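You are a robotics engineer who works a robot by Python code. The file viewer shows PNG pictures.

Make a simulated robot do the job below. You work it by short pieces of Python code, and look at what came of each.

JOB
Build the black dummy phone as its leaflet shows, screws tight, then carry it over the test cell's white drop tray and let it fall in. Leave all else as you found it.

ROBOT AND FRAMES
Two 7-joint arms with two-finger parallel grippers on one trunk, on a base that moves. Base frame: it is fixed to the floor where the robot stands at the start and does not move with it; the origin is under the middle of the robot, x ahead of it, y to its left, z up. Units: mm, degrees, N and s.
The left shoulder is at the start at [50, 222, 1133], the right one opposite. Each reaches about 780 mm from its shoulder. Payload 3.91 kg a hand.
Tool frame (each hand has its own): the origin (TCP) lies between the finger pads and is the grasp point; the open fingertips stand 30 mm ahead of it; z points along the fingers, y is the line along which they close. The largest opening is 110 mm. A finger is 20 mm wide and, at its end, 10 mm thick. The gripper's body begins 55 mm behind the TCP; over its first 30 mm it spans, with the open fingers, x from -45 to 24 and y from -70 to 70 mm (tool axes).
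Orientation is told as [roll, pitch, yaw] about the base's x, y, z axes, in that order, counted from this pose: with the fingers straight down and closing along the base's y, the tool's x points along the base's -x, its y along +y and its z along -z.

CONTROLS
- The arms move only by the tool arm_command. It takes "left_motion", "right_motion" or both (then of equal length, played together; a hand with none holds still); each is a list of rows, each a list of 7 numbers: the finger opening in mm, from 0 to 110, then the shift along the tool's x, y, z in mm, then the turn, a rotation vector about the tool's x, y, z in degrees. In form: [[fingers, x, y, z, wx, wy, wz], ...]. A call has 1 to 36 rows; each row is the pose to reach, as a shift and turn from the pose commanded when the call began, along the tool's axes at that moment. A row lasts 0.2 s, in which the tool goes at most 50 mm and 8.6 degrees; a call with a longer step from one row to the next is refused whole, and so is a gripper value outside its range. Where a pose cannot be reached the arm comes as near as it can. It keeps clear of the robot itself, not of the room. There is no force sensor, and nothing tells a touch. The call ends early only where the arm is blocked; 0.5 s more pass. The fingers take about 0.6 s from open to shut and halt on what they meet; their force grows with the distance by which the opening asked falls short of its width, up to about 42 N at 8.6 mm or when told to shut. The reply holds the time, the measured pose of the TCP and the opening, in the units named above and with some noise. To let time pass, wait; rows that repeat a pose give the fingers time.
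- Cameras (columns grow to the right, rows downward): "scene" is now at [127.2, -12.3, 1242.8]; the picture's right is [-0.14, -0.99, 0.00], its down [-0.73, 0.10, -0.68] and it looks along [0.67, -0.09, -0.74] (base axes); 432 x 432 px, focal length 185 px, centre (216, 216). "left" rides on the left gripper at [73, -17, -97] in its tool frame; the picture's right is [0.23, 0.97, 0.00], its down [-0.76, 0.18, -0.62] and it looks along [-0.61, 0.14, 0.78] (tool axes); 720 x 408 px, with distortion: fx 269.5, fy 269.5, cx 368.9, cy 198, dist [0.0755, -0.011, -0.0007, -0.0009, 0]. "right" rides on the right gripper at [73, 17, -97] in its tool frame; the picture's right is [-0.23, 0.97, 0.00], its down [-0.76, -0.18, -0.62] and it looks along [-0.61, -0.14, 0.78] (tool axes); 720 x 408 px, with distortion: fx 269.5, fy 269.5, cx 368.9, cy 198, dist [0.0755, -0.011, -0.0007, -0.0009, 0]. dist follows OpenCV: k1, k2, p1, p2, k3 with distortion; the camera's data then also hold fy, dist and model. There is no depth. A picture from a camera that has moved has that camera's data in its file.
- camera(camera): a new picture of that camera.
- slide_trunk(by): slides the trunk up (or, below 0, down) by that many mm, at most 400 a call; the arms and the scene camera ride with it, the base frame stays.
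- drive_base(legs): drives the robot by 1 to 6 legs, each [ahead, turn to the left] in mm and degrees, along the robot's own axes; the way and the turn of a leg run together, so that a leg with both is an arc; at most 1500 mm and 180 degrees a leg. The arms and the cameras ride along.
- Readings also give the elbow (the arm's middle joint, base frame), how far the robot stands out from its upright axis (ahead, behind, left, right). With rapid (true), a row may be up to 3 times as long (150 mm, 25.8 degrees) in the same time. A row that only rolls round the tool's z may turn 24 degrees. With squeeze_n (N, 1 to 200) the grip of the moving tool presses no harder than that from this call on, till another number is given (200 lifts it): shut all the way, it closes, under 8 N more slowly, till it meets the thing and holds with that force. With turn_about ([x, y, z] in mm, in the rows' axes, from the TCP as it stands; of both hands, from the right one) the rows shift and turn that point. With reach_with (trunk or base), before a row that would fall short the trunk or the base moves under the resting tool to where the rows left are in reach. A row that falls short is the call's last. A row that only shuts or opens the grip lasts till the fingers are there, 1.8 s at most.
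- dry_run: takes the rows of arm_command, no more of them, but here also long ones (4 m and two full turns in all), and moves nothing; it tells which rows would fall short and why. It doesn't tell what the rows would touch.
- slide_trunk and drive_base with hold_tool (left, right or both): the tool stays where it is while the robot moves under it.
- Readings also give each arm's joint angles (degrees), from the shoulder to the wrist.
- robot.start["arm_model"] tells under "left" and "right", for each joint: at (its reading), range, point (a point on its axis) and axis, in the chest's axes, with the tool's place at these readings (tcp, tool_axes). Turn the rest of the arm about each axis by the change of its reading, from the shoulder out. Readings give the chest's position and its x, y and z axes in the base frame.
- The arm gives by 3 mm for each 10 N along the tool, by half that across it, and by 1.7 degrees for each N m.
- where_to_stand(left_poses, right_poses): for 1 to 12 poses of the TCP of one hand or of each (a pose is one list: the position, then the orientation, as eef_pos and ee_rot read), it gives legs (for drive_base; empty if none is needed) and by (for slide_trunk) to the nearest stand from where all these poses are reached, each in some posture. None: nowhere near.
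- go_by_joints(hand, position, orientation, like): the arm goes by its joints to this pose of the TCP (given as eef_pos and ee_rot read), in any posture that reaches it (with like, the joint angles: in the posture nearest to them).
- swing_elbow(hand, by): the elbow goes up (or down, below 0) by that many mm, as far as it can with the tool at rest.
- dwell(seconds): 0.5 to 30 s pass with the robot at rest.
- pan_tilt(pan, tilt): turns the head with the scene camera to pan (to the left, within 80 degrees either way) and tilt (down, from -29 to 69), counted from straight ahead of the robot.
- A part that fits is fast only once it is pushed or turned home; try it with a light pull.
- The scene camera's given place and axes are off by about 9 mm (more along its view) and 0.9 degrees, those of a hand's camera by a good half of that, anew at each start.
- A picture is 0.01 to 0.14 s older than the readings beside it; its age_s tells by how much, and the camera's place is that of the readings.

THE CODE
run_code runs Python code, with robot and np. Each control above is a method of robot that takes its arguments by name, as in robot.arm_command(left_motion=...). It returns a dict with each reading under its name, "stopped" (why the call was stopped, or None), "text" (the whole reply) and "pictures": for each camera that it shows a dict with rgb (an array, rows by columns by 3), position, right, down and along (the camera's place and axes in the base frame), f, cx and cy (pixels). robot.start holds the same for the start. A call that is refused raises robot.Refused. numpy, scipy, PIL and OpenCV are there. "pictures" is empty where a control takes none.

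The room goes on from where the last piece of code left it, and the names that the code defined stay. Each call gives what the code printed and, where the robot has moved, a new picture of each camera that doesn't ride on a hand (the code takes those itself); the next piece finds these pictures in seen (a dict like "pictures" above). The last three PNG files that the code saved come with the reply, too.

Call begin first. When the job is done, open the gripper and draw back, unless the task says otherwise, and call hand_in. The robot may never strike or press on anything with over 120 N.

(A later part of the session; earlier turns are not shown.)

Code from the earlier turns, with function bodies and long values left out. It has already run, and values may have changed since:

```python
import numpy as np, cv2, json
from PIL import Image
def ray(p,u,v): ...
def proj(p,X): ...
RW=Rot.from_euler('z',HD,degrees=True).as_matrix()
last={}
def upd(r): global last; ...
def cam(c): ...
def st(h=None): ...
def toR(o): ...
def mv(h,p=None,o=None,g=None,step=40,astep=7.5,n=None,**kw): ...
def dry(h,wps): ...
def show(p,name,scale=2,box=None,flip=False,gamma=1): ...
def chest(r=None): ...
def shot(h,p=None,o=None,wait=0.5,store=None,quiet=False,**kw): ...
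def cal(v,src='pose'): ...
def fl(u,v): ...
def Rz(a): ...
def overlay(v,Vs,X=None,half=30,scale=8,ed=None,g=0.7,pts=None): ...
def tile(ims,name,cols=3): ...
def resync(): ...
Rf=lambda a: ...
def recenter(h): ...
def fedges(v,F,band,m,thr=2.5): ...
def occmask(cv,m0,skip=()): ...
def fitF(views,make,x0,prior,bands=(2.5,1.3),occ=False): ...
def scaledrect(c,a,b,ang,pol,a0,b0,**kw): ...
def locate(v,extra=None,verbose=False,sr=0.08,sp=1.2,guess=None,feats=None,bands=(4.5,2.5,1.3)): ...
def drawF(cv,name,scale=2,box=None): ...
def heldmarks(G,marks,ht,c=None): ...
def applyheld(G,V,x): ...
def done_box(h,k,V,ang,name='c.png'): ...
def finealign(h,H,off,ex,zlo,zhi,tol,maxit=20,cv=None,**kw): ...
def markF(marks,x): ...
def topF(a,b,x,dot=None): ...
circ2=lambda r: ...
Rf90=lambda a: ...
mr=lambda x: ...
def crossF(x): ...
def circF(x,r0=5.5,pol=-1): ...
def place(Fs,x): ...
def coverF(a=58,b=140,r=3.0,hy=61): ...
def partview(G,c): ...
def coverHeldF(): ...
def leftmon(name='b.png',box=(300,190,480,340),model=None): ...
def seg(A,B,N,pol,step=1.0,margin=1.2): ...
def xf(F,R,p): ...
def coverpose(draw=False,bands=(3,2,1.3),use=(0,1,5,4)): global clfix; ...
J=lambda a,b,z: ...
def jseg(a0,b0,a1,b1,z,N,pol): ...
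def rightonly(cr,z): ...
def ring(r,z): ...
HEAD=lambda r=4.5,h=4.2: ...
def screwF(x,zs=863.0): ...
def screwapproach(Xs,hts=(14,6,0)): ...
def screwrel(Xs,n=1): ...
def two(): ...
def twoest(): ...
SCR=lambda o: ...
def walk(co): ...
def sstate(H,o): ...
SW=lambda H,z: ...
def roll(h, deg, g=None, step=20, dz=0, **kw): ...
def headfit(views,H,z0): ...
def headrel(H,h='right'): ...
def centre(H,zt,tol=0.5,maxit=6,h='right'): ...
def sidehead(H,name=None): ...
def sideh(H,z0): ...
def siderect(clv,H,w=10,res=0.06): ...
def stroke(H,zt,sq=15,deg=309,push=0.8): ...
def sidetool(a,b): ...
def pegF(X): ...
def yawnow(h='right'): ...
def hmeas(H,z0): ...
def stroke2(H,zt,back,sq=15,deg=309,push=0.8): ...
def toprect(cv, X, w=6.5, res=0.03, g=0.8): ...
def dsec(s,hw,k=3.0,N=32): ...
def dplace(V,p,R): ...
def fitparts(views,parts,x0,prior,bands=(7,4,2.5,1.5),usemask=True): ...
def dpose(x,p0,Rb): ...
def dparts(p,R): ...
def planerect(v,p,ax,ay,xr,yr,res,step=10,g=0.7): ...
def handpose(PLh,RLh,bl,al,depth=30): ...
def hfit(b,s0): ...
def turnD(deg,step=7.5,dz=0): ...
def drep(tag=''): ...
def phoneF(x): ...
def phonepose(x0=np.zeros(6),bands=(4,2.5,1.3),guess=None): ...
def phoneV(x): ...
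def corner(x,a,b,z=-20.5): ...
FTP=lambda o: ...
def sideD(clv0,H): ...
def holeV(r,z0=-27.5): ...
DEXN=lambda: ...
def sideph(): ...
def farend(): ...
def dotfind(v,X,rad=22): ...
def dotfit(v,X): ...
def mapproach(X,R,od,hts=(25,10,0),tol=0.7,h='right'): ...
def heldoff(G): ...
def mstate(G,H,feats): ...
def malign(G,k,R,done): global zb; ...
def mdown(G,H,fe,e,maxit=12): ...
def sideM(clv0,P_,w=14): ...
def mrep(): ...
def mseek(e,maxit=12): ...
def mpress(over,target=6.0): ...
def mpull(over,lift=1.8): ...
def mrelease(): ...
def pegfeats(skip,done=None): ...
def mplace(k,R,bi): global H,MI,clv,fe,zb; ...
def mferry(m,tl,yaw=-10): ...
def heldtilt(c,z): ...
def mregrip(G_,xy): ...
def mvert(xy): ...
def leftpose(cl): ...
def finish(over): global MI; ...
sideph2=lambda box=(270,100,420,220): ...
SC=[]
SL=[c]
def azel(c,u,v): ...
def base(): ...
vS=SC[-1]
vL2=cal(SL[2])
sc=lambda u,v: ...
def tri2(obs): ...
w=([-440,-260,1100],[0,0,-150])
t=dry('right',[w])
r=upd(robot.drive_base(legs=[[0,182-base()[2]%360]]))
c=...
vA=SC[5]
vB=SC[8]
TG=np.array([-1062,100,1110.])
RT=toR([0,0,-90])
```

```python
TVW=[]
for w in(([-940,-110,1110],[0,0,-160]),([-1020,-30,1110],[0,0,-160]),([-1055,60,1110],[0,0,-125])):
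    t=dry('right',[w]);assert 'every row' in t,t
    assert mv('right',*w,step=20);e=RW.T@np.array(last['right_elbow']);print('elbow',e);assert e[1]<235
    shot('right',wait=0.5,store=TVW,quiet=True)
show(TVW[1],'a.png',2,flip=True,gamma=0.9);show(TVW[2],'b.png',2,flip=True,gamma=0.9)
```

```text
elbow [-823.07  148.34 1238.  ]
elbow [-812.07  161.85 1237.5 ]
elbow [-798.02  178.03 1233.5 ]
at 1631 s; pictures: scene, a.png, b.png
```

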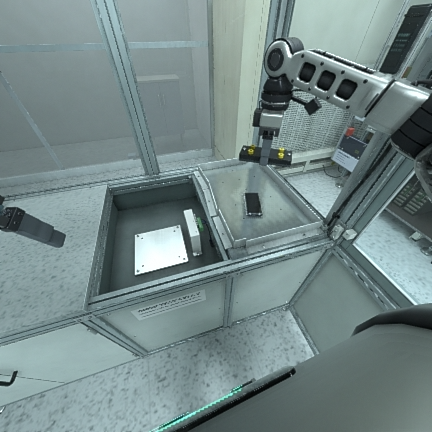

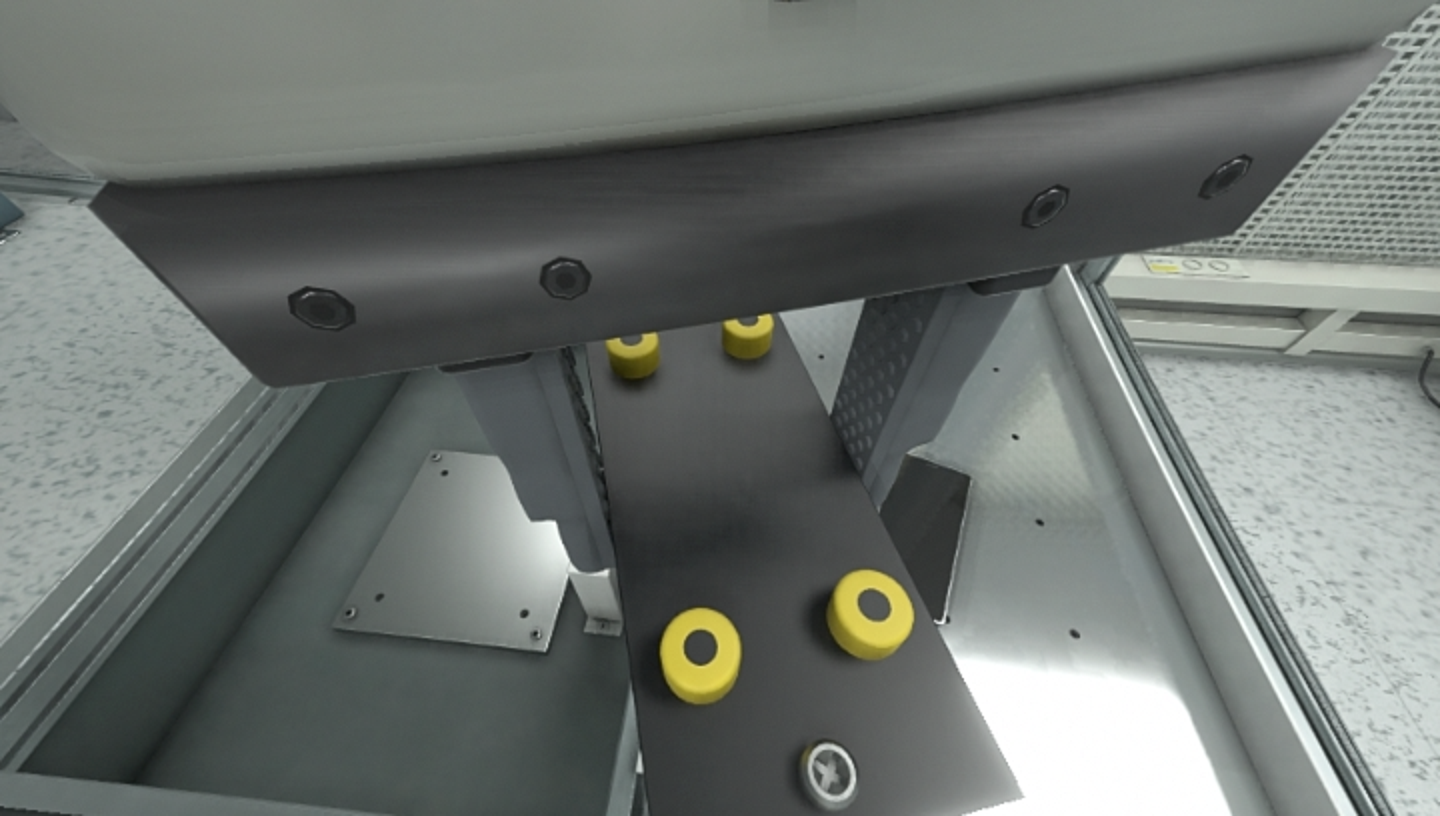

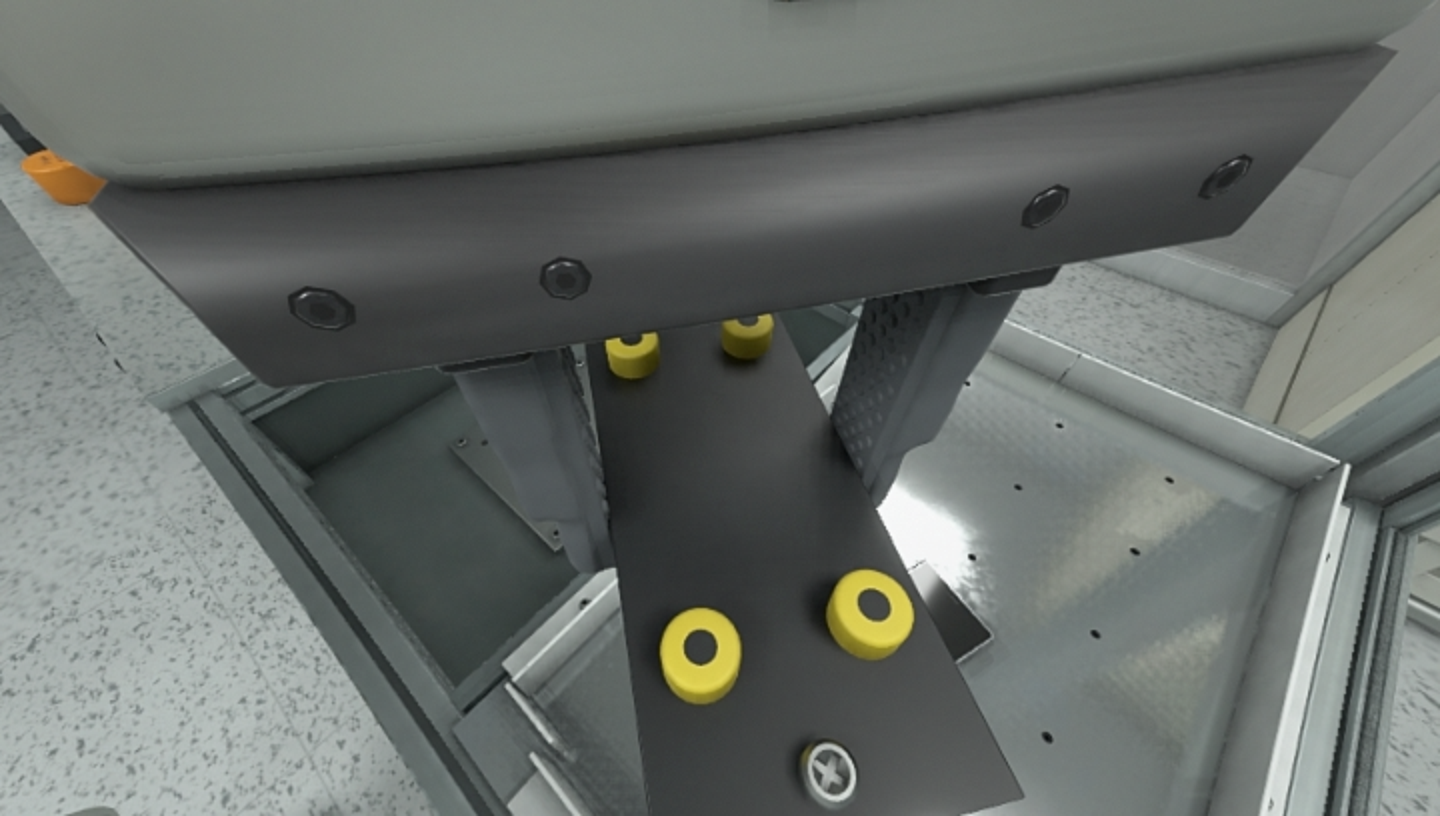

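```python
v1,v2=cal(TVW[1]),cal(TVW[2]);Xs_=[]
for a,b in zip([(996,369),(1015,437),(1039,522),(1075,634)],[(1169,480),(1134,551),(1095,634),(1047,738)]):
    X,r_=tri2([(v1,fl(*a)),(v2,fl(*b))]);print(X,r_);Xs_.append(X)
ZF=np.mean(Xs_,0)[2]
w2=([-900,-210,1120],[0,-15,125]);t=dry('left',[w2]);print(t);assert 'every row' in t
cl=shot('left',*w2);cs=cam('scene')
def topmap(v,z,res=0.9):
    # up = -n (away from me), right = +y
    U,Z=np.meshgrid(np.arange(-90,390,res),np.arange(-1600,-900,res));X=np.stack([Z,U,z+0*U],-1).reshape(-1,3)
    q=proj(v,X).reshape(U.shape+(2,)).astype(np.float32);im=cv2.remap(v['rgb'],q[...,0],q[...,1],cv2.INTER_CUBIC).copy()
    for y in range(-50,390,50):
        for n in range(-1550,-900,50): cv2.drawMarker(im,(int((y+90)/res),int((n+1600)/res)),(255,0,0) if (y%100 or n%100) else (0,0,255),cv2.MARKER_CROSS,5,1)
    for y in range(0,390,100): cv2.putText(im,str(y),(int((y+90)/res),12),0,0.4,(255,0,0))
    for n in range(-1500,-900,100): cv2.putText(im,str(n),(0,int((n+1600)/res)),0,0.4,(255,0,0))
    return im
tile([topmap(v,ZF) for v in(cs,cal(cl),v2)],'a.png',3);show(cl,'b.png',2,flip=True,gamma=0.9)
```

```text
[-1317.5    189.12   885.82] [27.6, 27.6]
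[-1245.9    186.54   888.76] [30.0, 30.0]
[-1174.88   182.66   894.22] [33.6, 33.6]
[-1105.27   179.03   899.87] [36.9, 36.9]
every row is in reach
True err [-3.43 -0.54 -1.  ] [-0.11 -0.19  0.27] [117.8, 14.8, -104.0, 104.5, 107.7, -64.9, 29.0]
at 1633 s; pictures: scene, a.png, b.png
```

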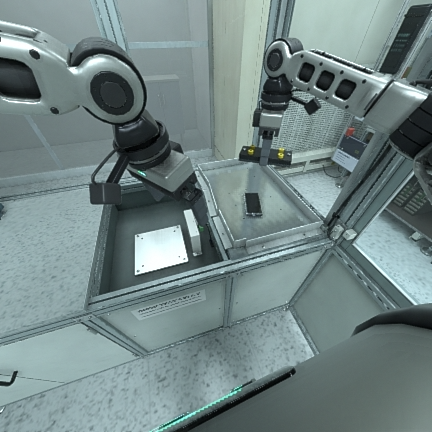

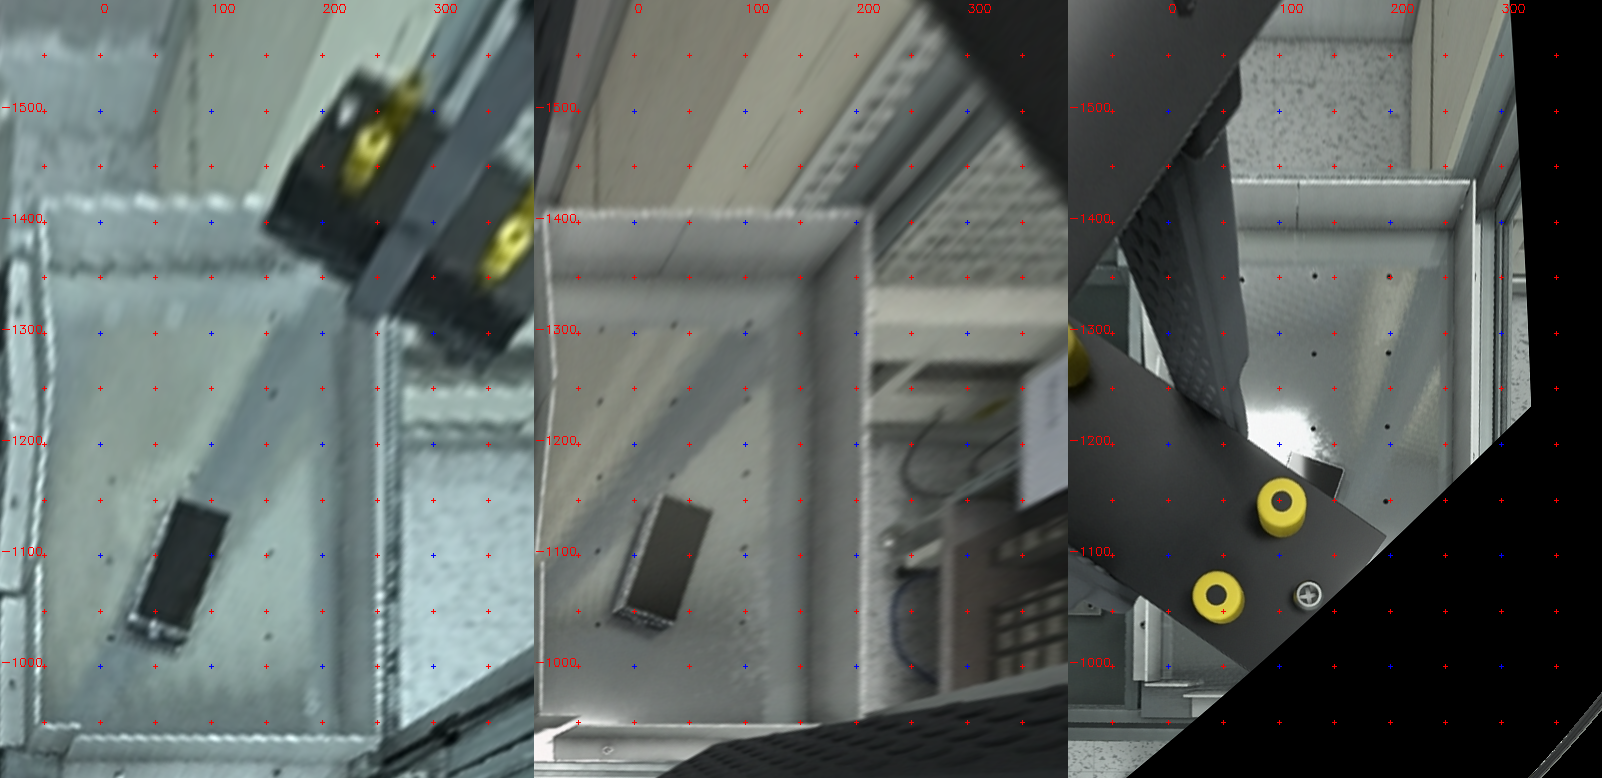

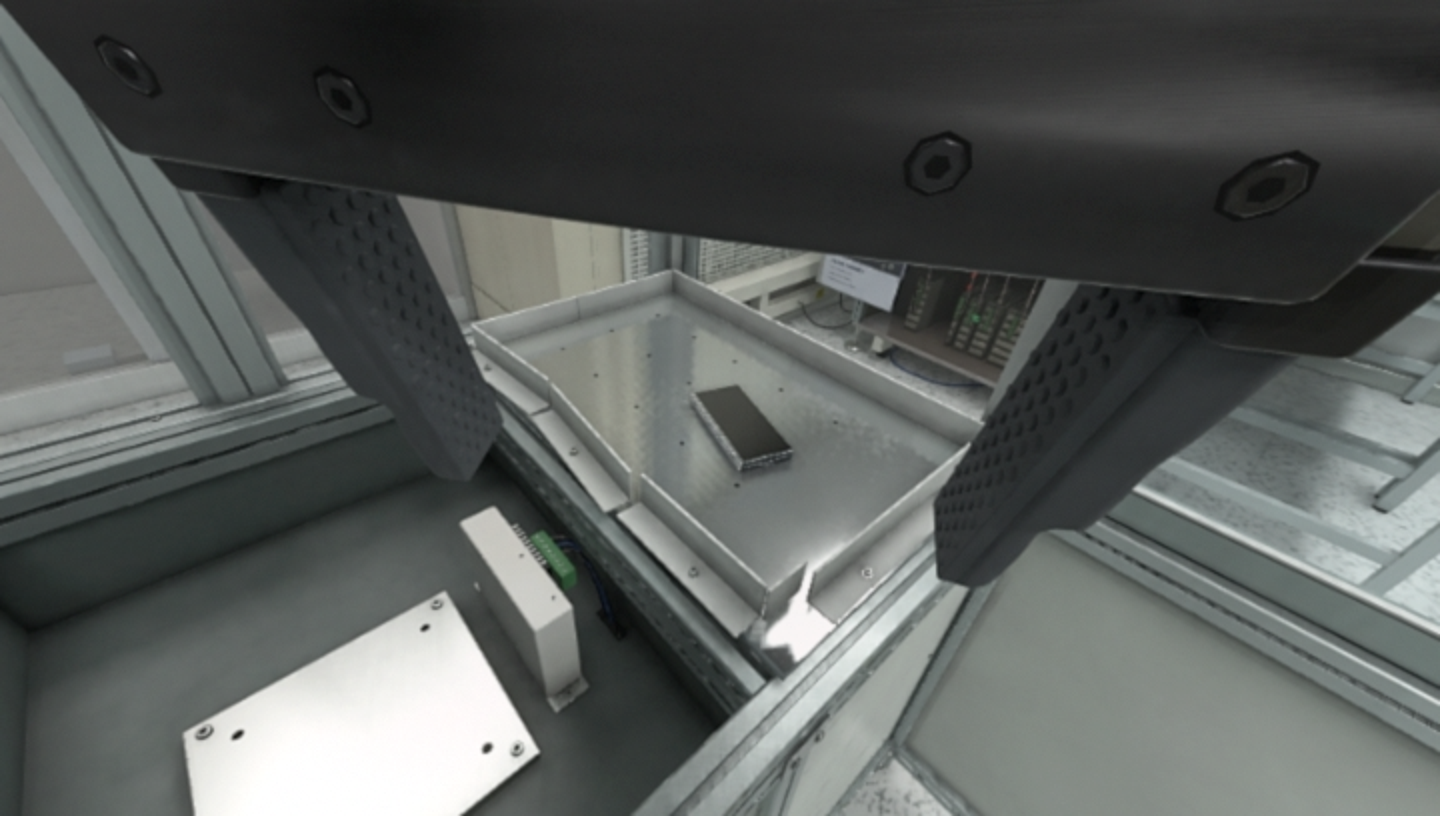

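```python
vl=cal(cl);Xs_=[]
for a,b in zip([(657,315),(693,337),(735,361),(781,389),(613,331),(650,355),(691,382)],[(1169,480),(1134,551),(1095,634),(1047,738),(1060,425),(1018,487),(972,557)]):
    X,r_=tri2([(vl,fl(*a)),(v2,fl(*b))]);print(X,r_);Xs_.append(X)
ZF=np.mean(Xs_,0)[2];print(ZF)
tile([topmap(v,ZF) for v in(cs,vl,v2)],'a.png',3)
```

```text
[-1465.85   228.92   792.77] [1.7, 1.7]
[-1375.95   227.62   792.24] [1.8, 1.8]
[-1285.16   226.01   794.64] [0.7, 0.7]
[-1196.9    224.44   794.05] [0.8, 0.8]
[-1464.99   141.36   792.82] [0.3, 0.3]
[-1370.91   139.83   794.64] [0.3, 0.3]
[-1281.71   138.94   795.49] [0.0, 0.0]
793.8072617333257
at 1633 s; pictures: a.png
```

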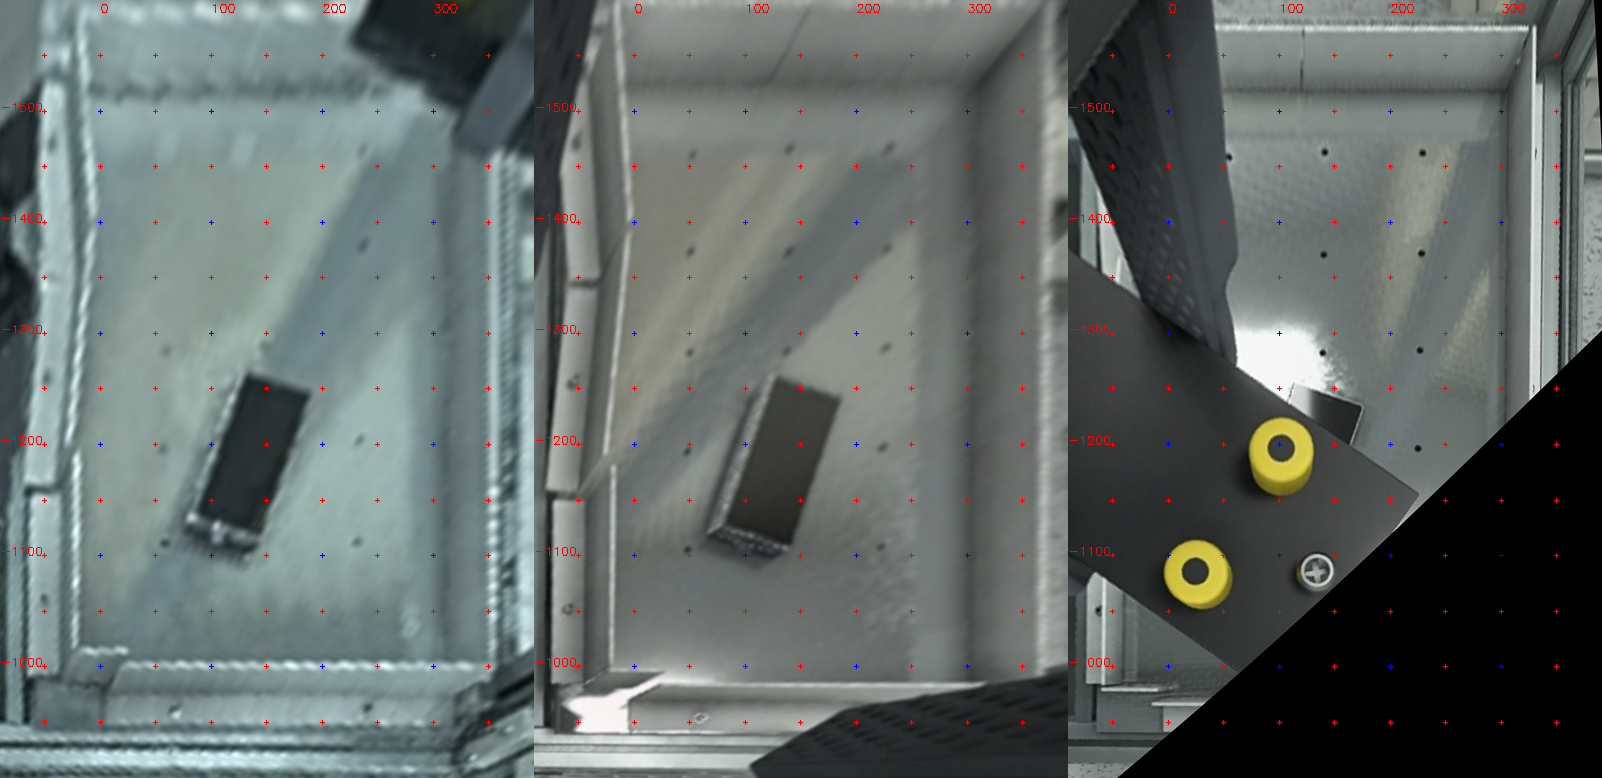

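```python
OP=np.array([[-1120,65],[-1098,123],[-1236,173],[-1255,112]],np.float32)
sh=np.array([-572,-15,1217.]);ZD=ZF+300+31
def rectpts(n,y,a):
    s=np.linspace(-1,1,15);P_=np.r_[np.c_[70*s,29+0*s],np.c_[70*s,-29+0*s],np.c_[70+0*s,29*s],np.c_[-70+0*s,29*s]]
    return P_@Rz(a)[:2,:2].T+[n,y]
best=[]
for n in np.arange(-1130,-1020,5):
    for y in np.arange(0,260,5):
        d=np.linalg.norm([n-sh[0],y-sh[1],ZD+245-sh[2]])
        if d>575: continue
        for a in range(0,180,10):
            P_=rectpts(n,y,a);wall=min((-973-P_[:,0]).min(),(P_[:,1]+40).min(),(303-P_[:,1]).min())
            if wall<25: continue
            ph_=min(-cv2.pointPolygonTest(OP,(float(p[0]),float(p[1])),True) for p in P_);best.append((min(wall,ph_),n,y,a,d,wall,ph_))
for lim in(520,545,560,575): print(lim,np.round(max(b for b in best if b[4]<lim),1))
```

```text
520 [   33.  -1035.    165.     90.    519.7    33.     34.1]
545 [   33.  -1035.    200.     90.    532.9    33.     34.7]
560 [   33.  -1035.    200.     90.    532.9    33.     34.7]
575 [   36.9 -1085.    195.    150.    575.     36.9    40.1]
at 1633 s; pictures: none, as the robot has not moved
```

```python
TG=np.array([-1035,150,ZD]);RT=toR([0,0,-90.5])
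t=dry('right',[([-1040,105,ZD],[0,0,-105]),(TG,RT)]);print(t);assert 'every row' in t
assert mv('right',[-1040,105,ZD],[0,0,-105],step=15);e=RW.T@np.array(last['right_elbow']);print('elbow',e);assert e[1]<225
assert mv('right',TG,RT,step=15);print('elbow',RW.T@np.array(last['right_elbow']))
recenter('right');mv('right',TG,RT);c=shot('right',wait=1.0);cl=shot('left',wait=0,quiet=True)
p,R=c['pose'];FP=np.array([[a,b,31.] for a in(-70,70) for b in(-29,29)])@R.T+p;print('underside above floor',FP[:,2]-ZF);FP[:,2]=ZF
vr=cal(c);vl=cal(cl)
tile([overlay(vr,[FP],half=150,scale=2.6),overlay(vl,[FP],half=100,scale=3.9)],'a.png',2)
ims=[]
for v in(vr,vl):
    im=topmap(v,ZF);cv2.polylines(im,[cv2.convexHull(np.c_[(FP[:,1]+90)/.9,(FP[:,0]+1600)/.9].astype(np.int32))],True,(0,255,0),1);ims.append(im[300:])
tile(ims,'b.png',2)
```

```text
every row is in reach
elbow [-779.86  197.49 1237.6 ]
elbow [-764.83  214.47 1237.9 ]
right recenter [-0.41 -2.03 -2.01] [-0.1 -0.3 -0.1]
True err [-0.84  1.33  0.79] [-0.1 -0.3 -0.1] [96.0, 56.3, -80.2, 70.9, 88.4, -105.1, -72.5]
underside above floor [300.76 301.07 300.52 300.82]
at 1638 s; pictures: scene, a.png, b.png
```

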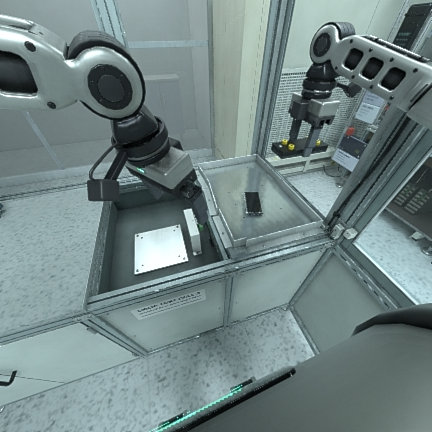

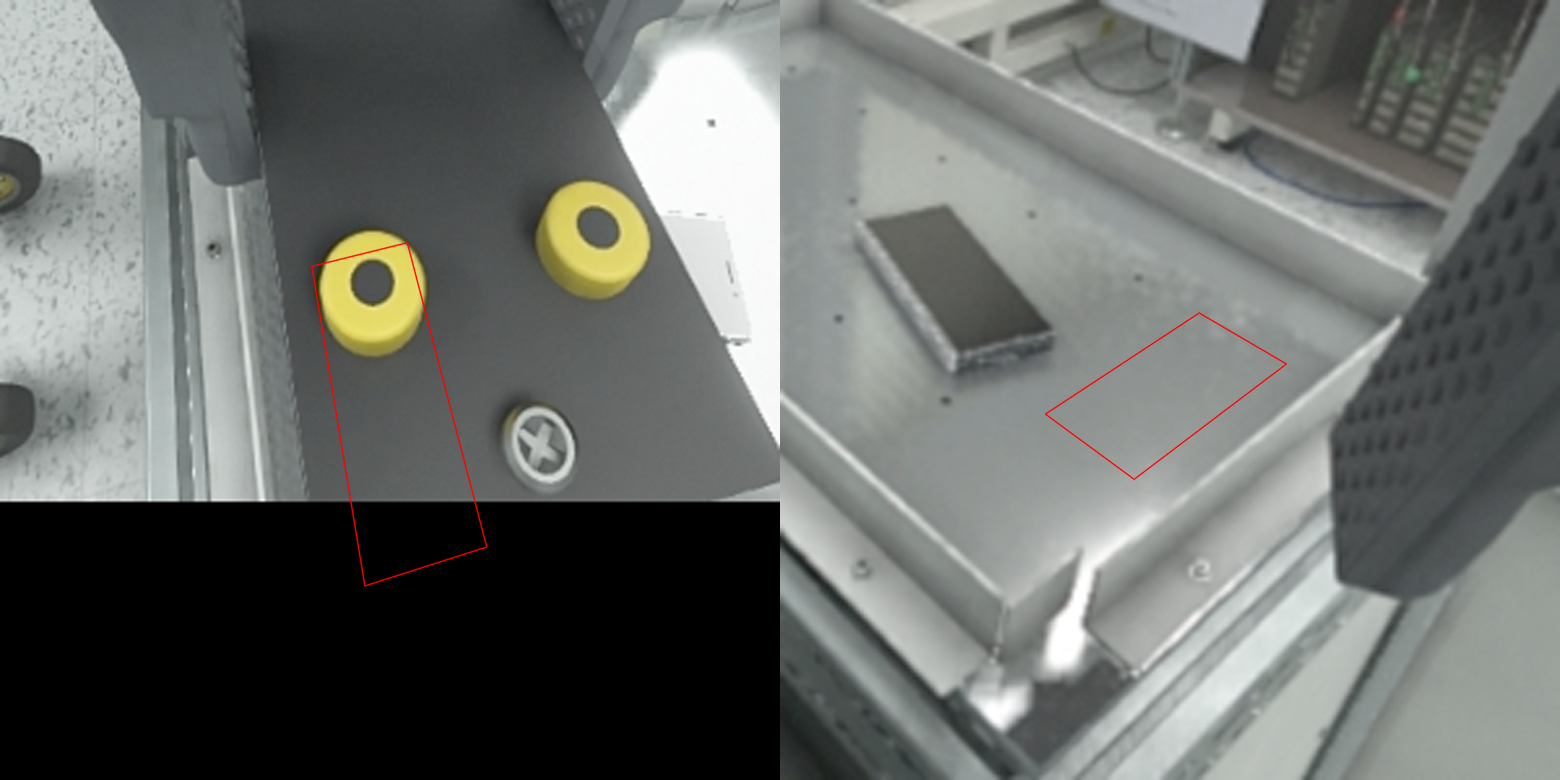

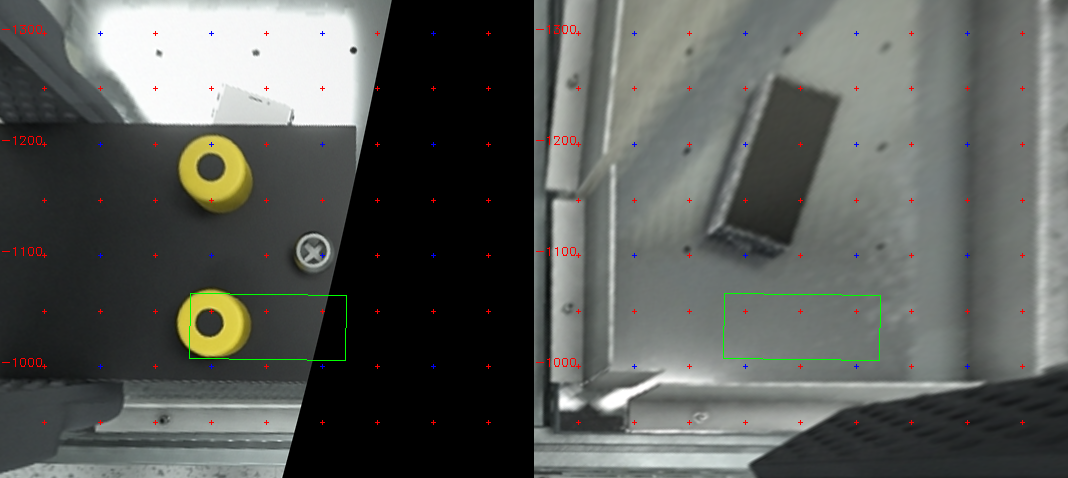

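```python
print(st())
c=shot('left')
show(c,'pre.png',2,flip=True)
```

```text
left W [-903.4  -210.64 1119.1 ] rpy [  0.  -14.8 125.3] open 109.9 q [118.1, 14.8, -103.6, 104.2, 108.2, -65.4, 28.7] elb [-813.58 -527.97 1355.2 ]
right W [-1035.84   151.33  1125.6 ] rpy [  0.3  -0.1 -90.6] open 57.6 q [96.0, 56.3, -80.2, 70.9, 88.4, -105.1, -72.5] elb [-762.8   212.78 1240.6 ]
t 1637.7 stopped None
None
True err [-3.4  -0.64 -0.9 ] [-0.16 -0.12  0.3 ] [118.1, 14.8, -103.6, 104.2, 108.2, -65.4, 28.7]
at 1638 s; pictures: scene, pre.png
```

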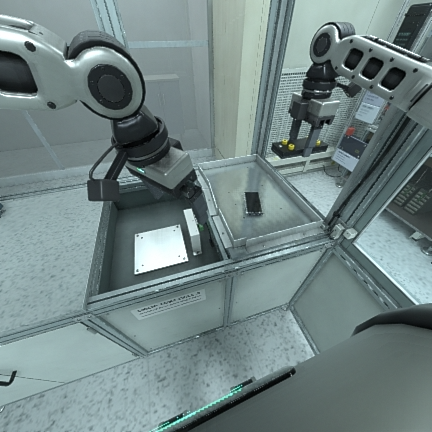

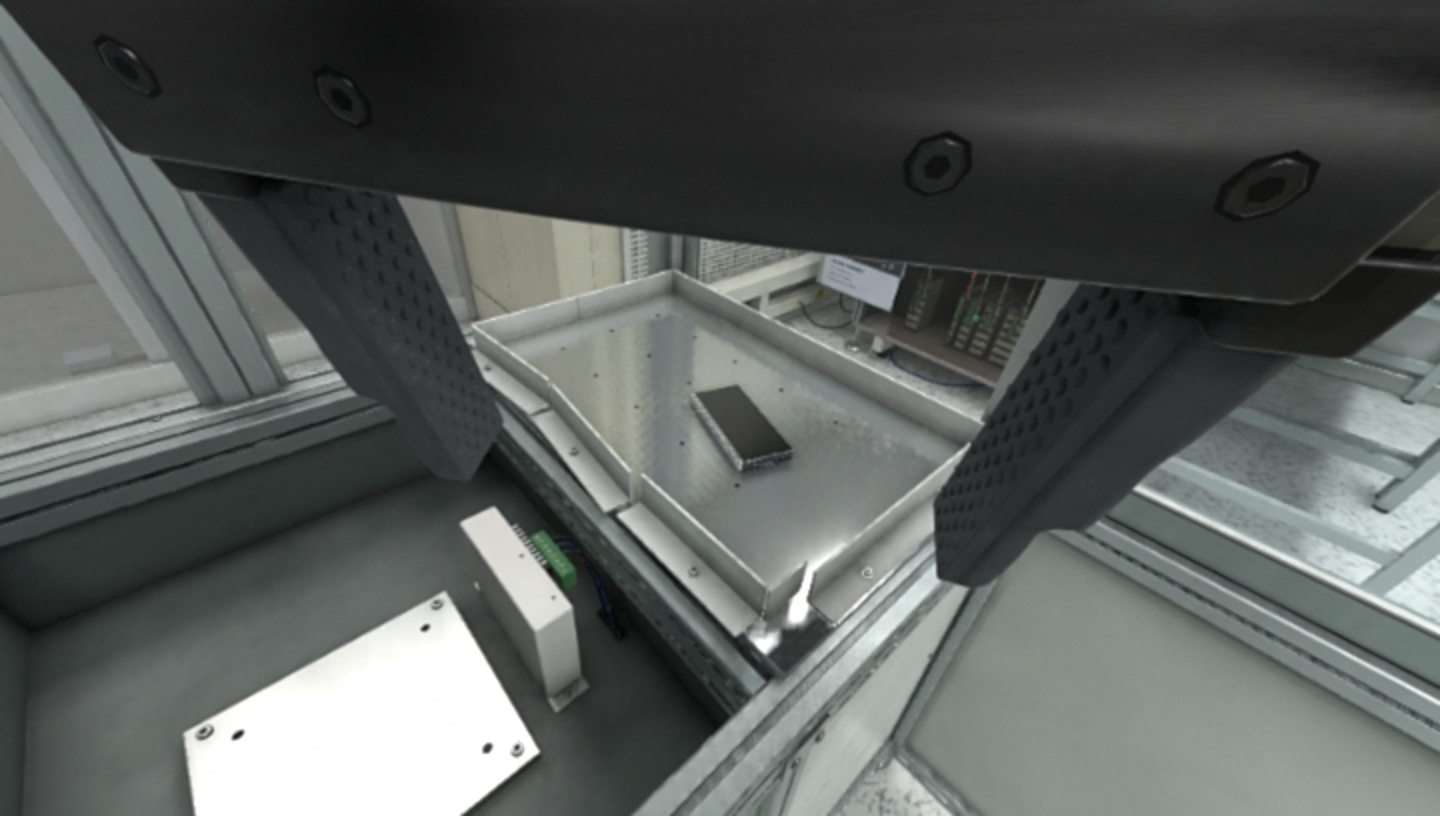

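```python
r=shot('right')
show(r,'r.png',2,flip=True)
s=cam('scene'); show(s,'s.png',3)
Image.fromarray(topmap(cal(c),ZF)).save('tm.png')
c_pre=c
```

```text
True err [-0.93  1.3   0.79] [-0.1 -0.3 -0.1] [96.0, 56.3, -80.2, 70.9, 88.4, -105.1, -72.5]
at 1639 s; pictures: scene, r.png, s.png, tm.png
```

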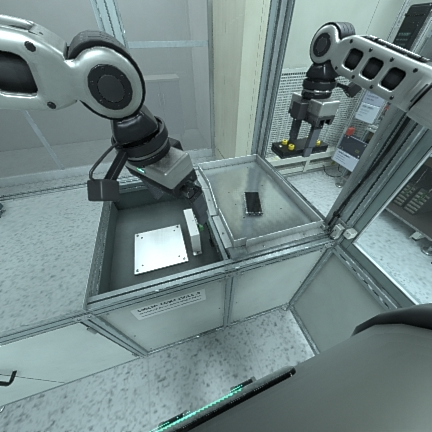

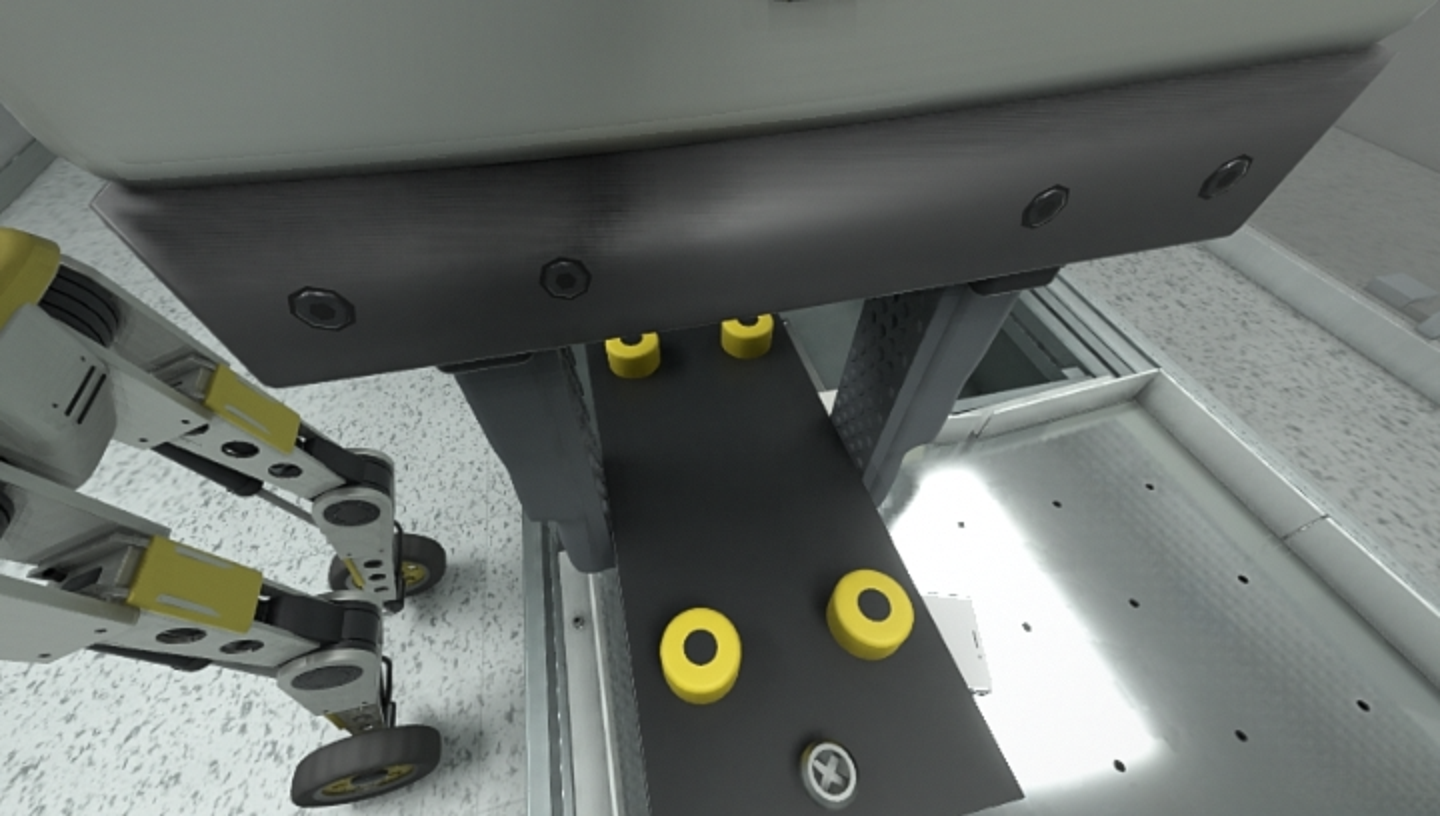

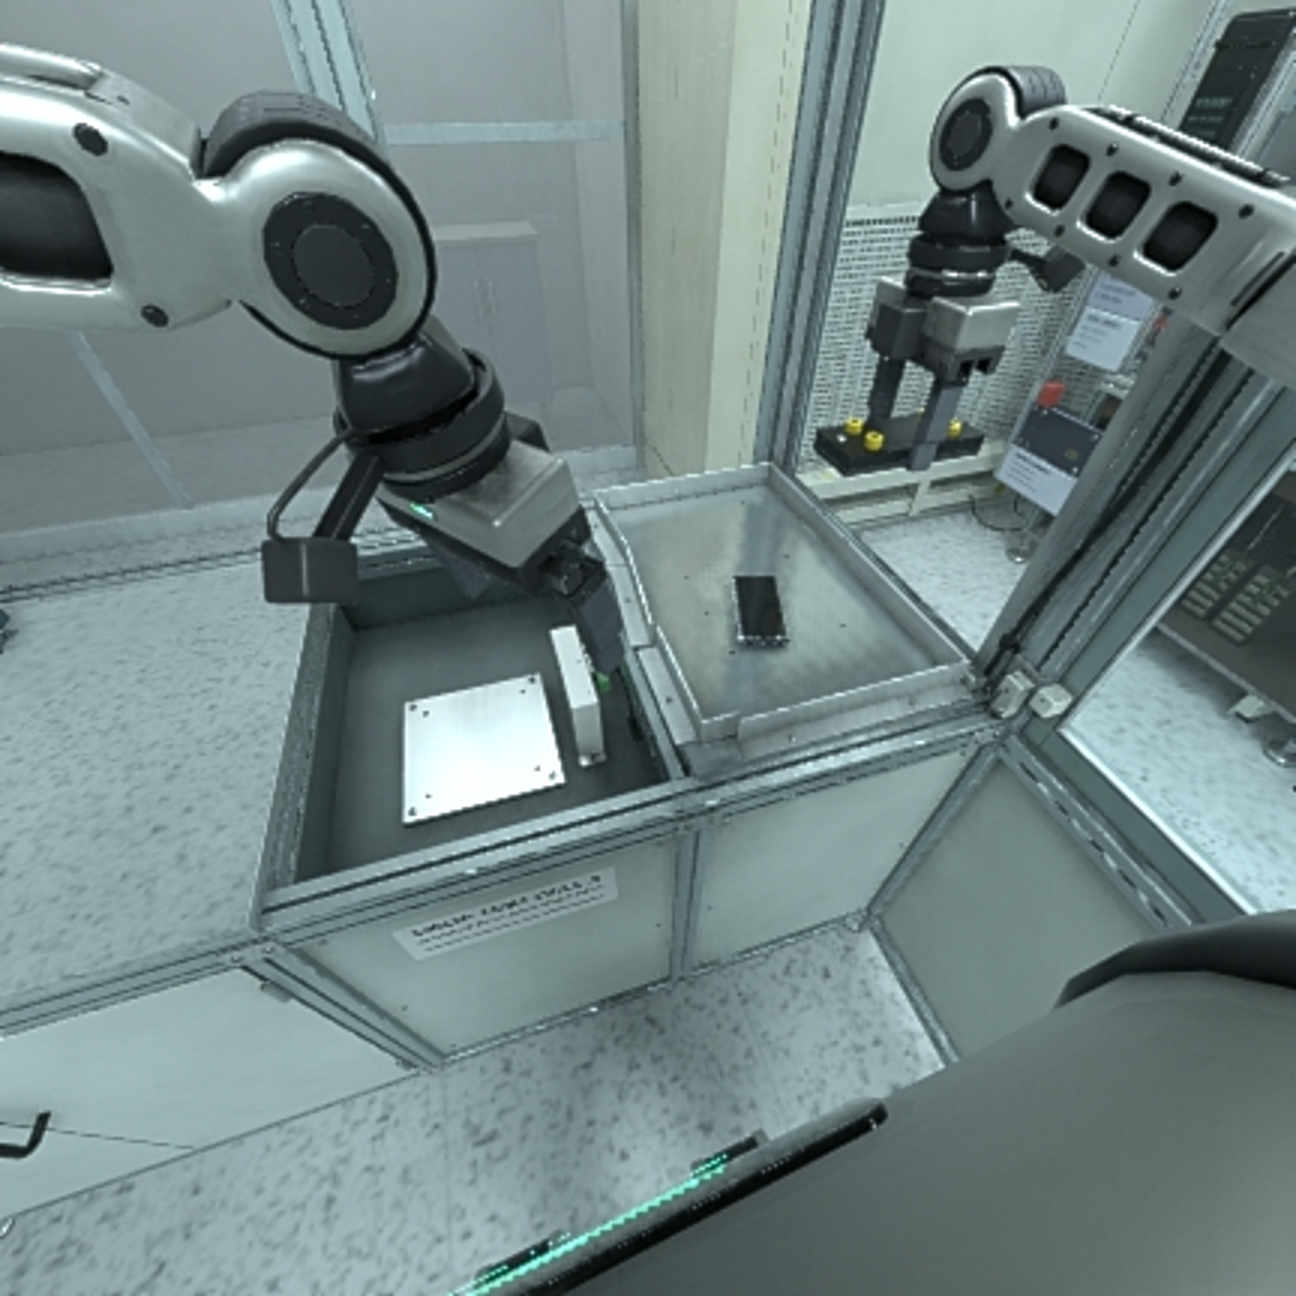

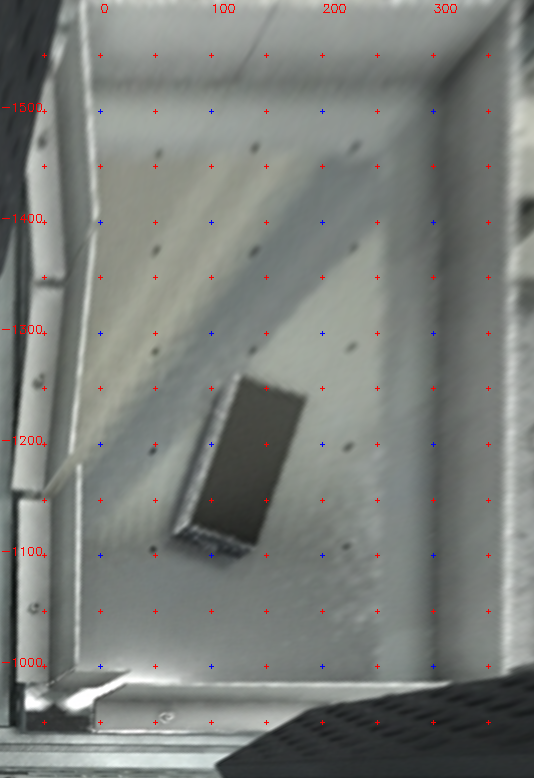

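```python
ok=mv('right',g=90,n=1)
upd(robot.dwell(seconds=1.5))
print(ok); st()
c=shot('left'); r=shot('right')
show(c,'l.png',2,flip=True); show(r,'r.png',2,flip=True)
Image.fromarray(topmap(cal(c),ZF)).save('tm.png')
```

```text
True
left W [-903.27 -210.69 1119.2 ] rpy [  0.  -14.8 125.3] open 109.9 q [118.1, 14.8, -103.6, 104.2, 108.2, -65.4, 28.7] elb [-813.58 -527.97 1355.2 ]
right W [-1034.79   151.95  1124.4 ] rpy [  0.3  -0.1 -90.6] open 89.9 q [96.0, 56.3, -80.2, 70.8, 88.4, -105.1, -72.6] elb [-762.8   212.78 1240.6 ]
t 1641.1 stopped None
True err [-3.27 -0.69 -0.8 ] [-0.16 -0.12  0.3 ] [118.1, 14.8, -103.6, 104.2, 108.2, -65.4, 28.7]
True err [ 0.21  1.95 -0.41] [-0.1 -0.3 -0.1] [96.0, 56.3, -80.2, 70.8, 88.4, -105.1, -72.6]
at 1642 s; pictures: scene, l.png, r.png, tm.png
```

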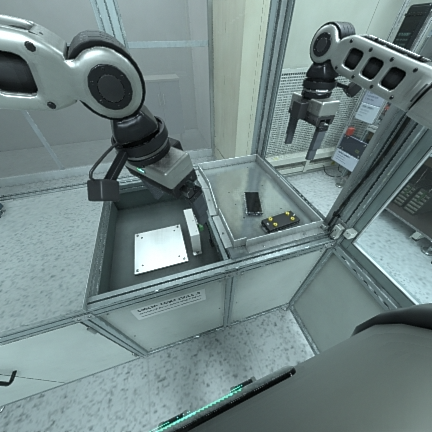

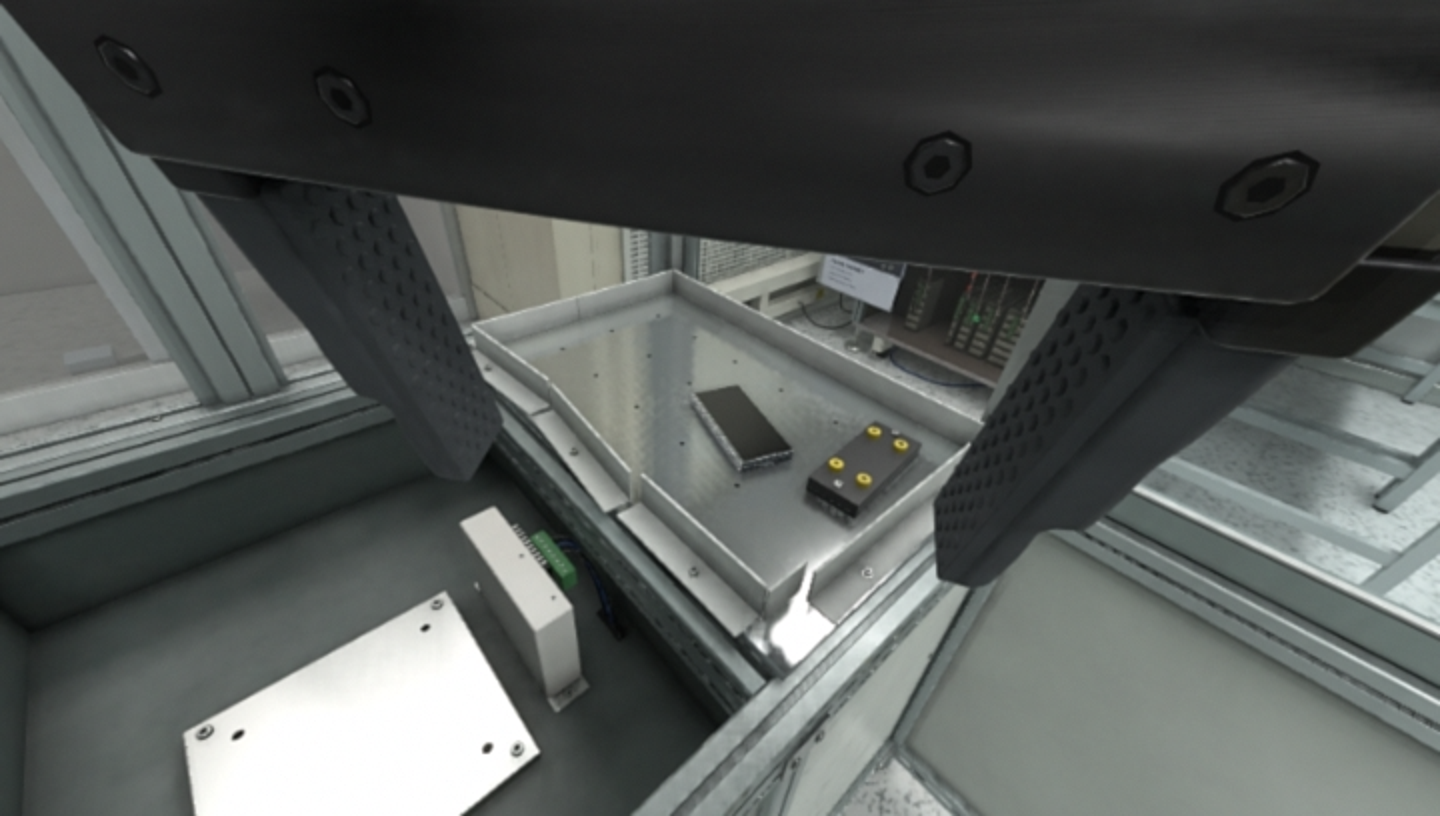

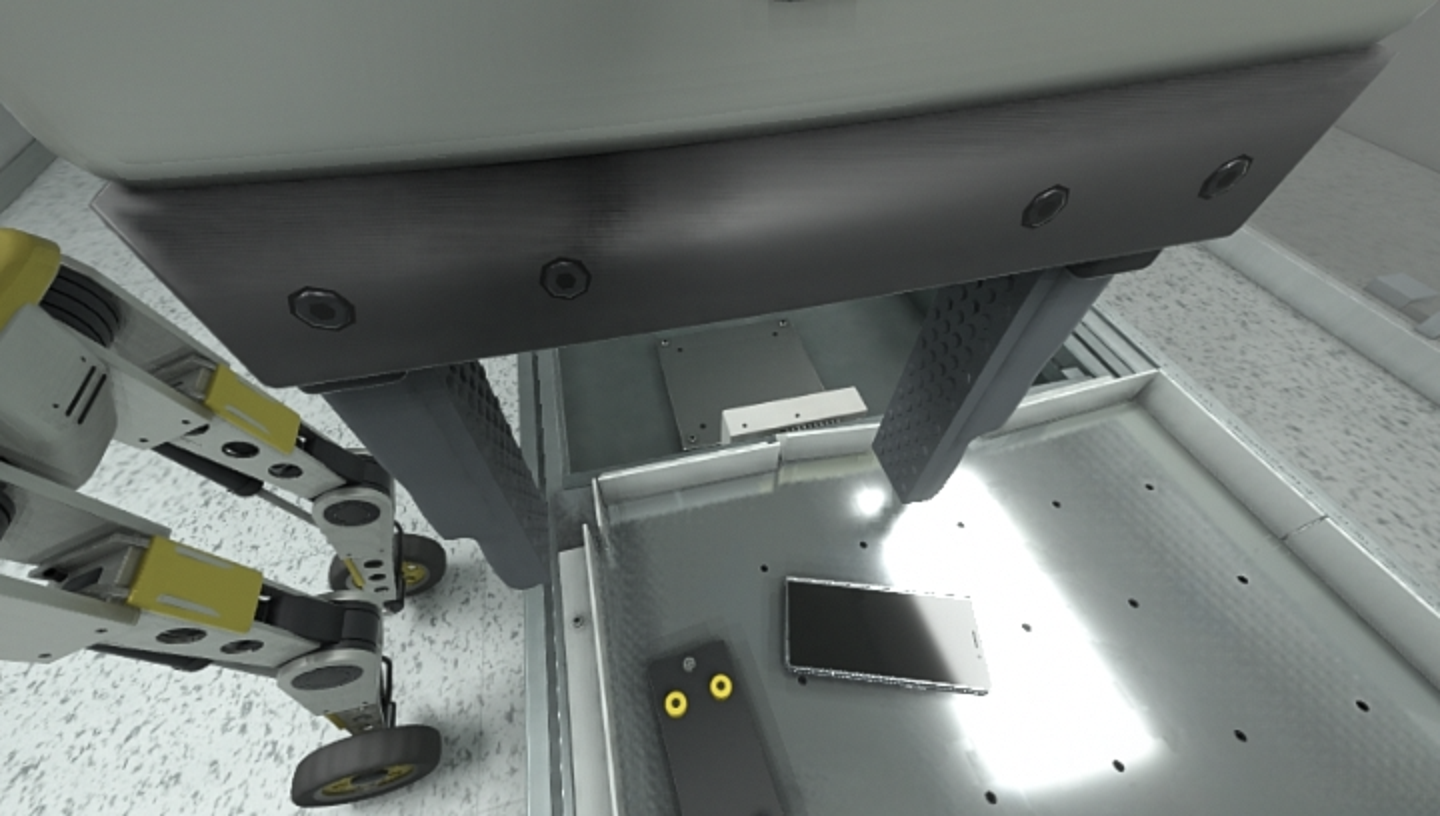

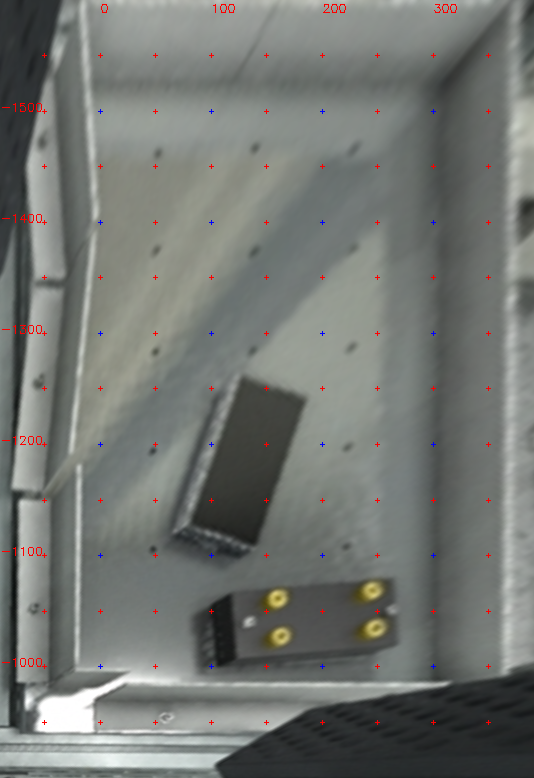

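```python
show(c,'z.png',9,box=(250,130,340,210),flip=True)
print(dry('left',[([-860,-446,1150],[0,-20,166])]))
print(dry('right',[([-1040,105,1125],[0,0,-105]),([-940,-110,1110],[0,0,-160]),([-856,-181,1103],[0,0,-150])]))
```

```text
every row is in reach
right hand would fall short: row 7 (row 7: the arm would meet the other arm; short by 8.0 mm and 1.0 degrees; the last pose is in reach with the trunk moved by -200.0 mm; with reach_with the robot looks for a place from which the rows are in reach)
at 1642 s; pictures: scene, z.png
```

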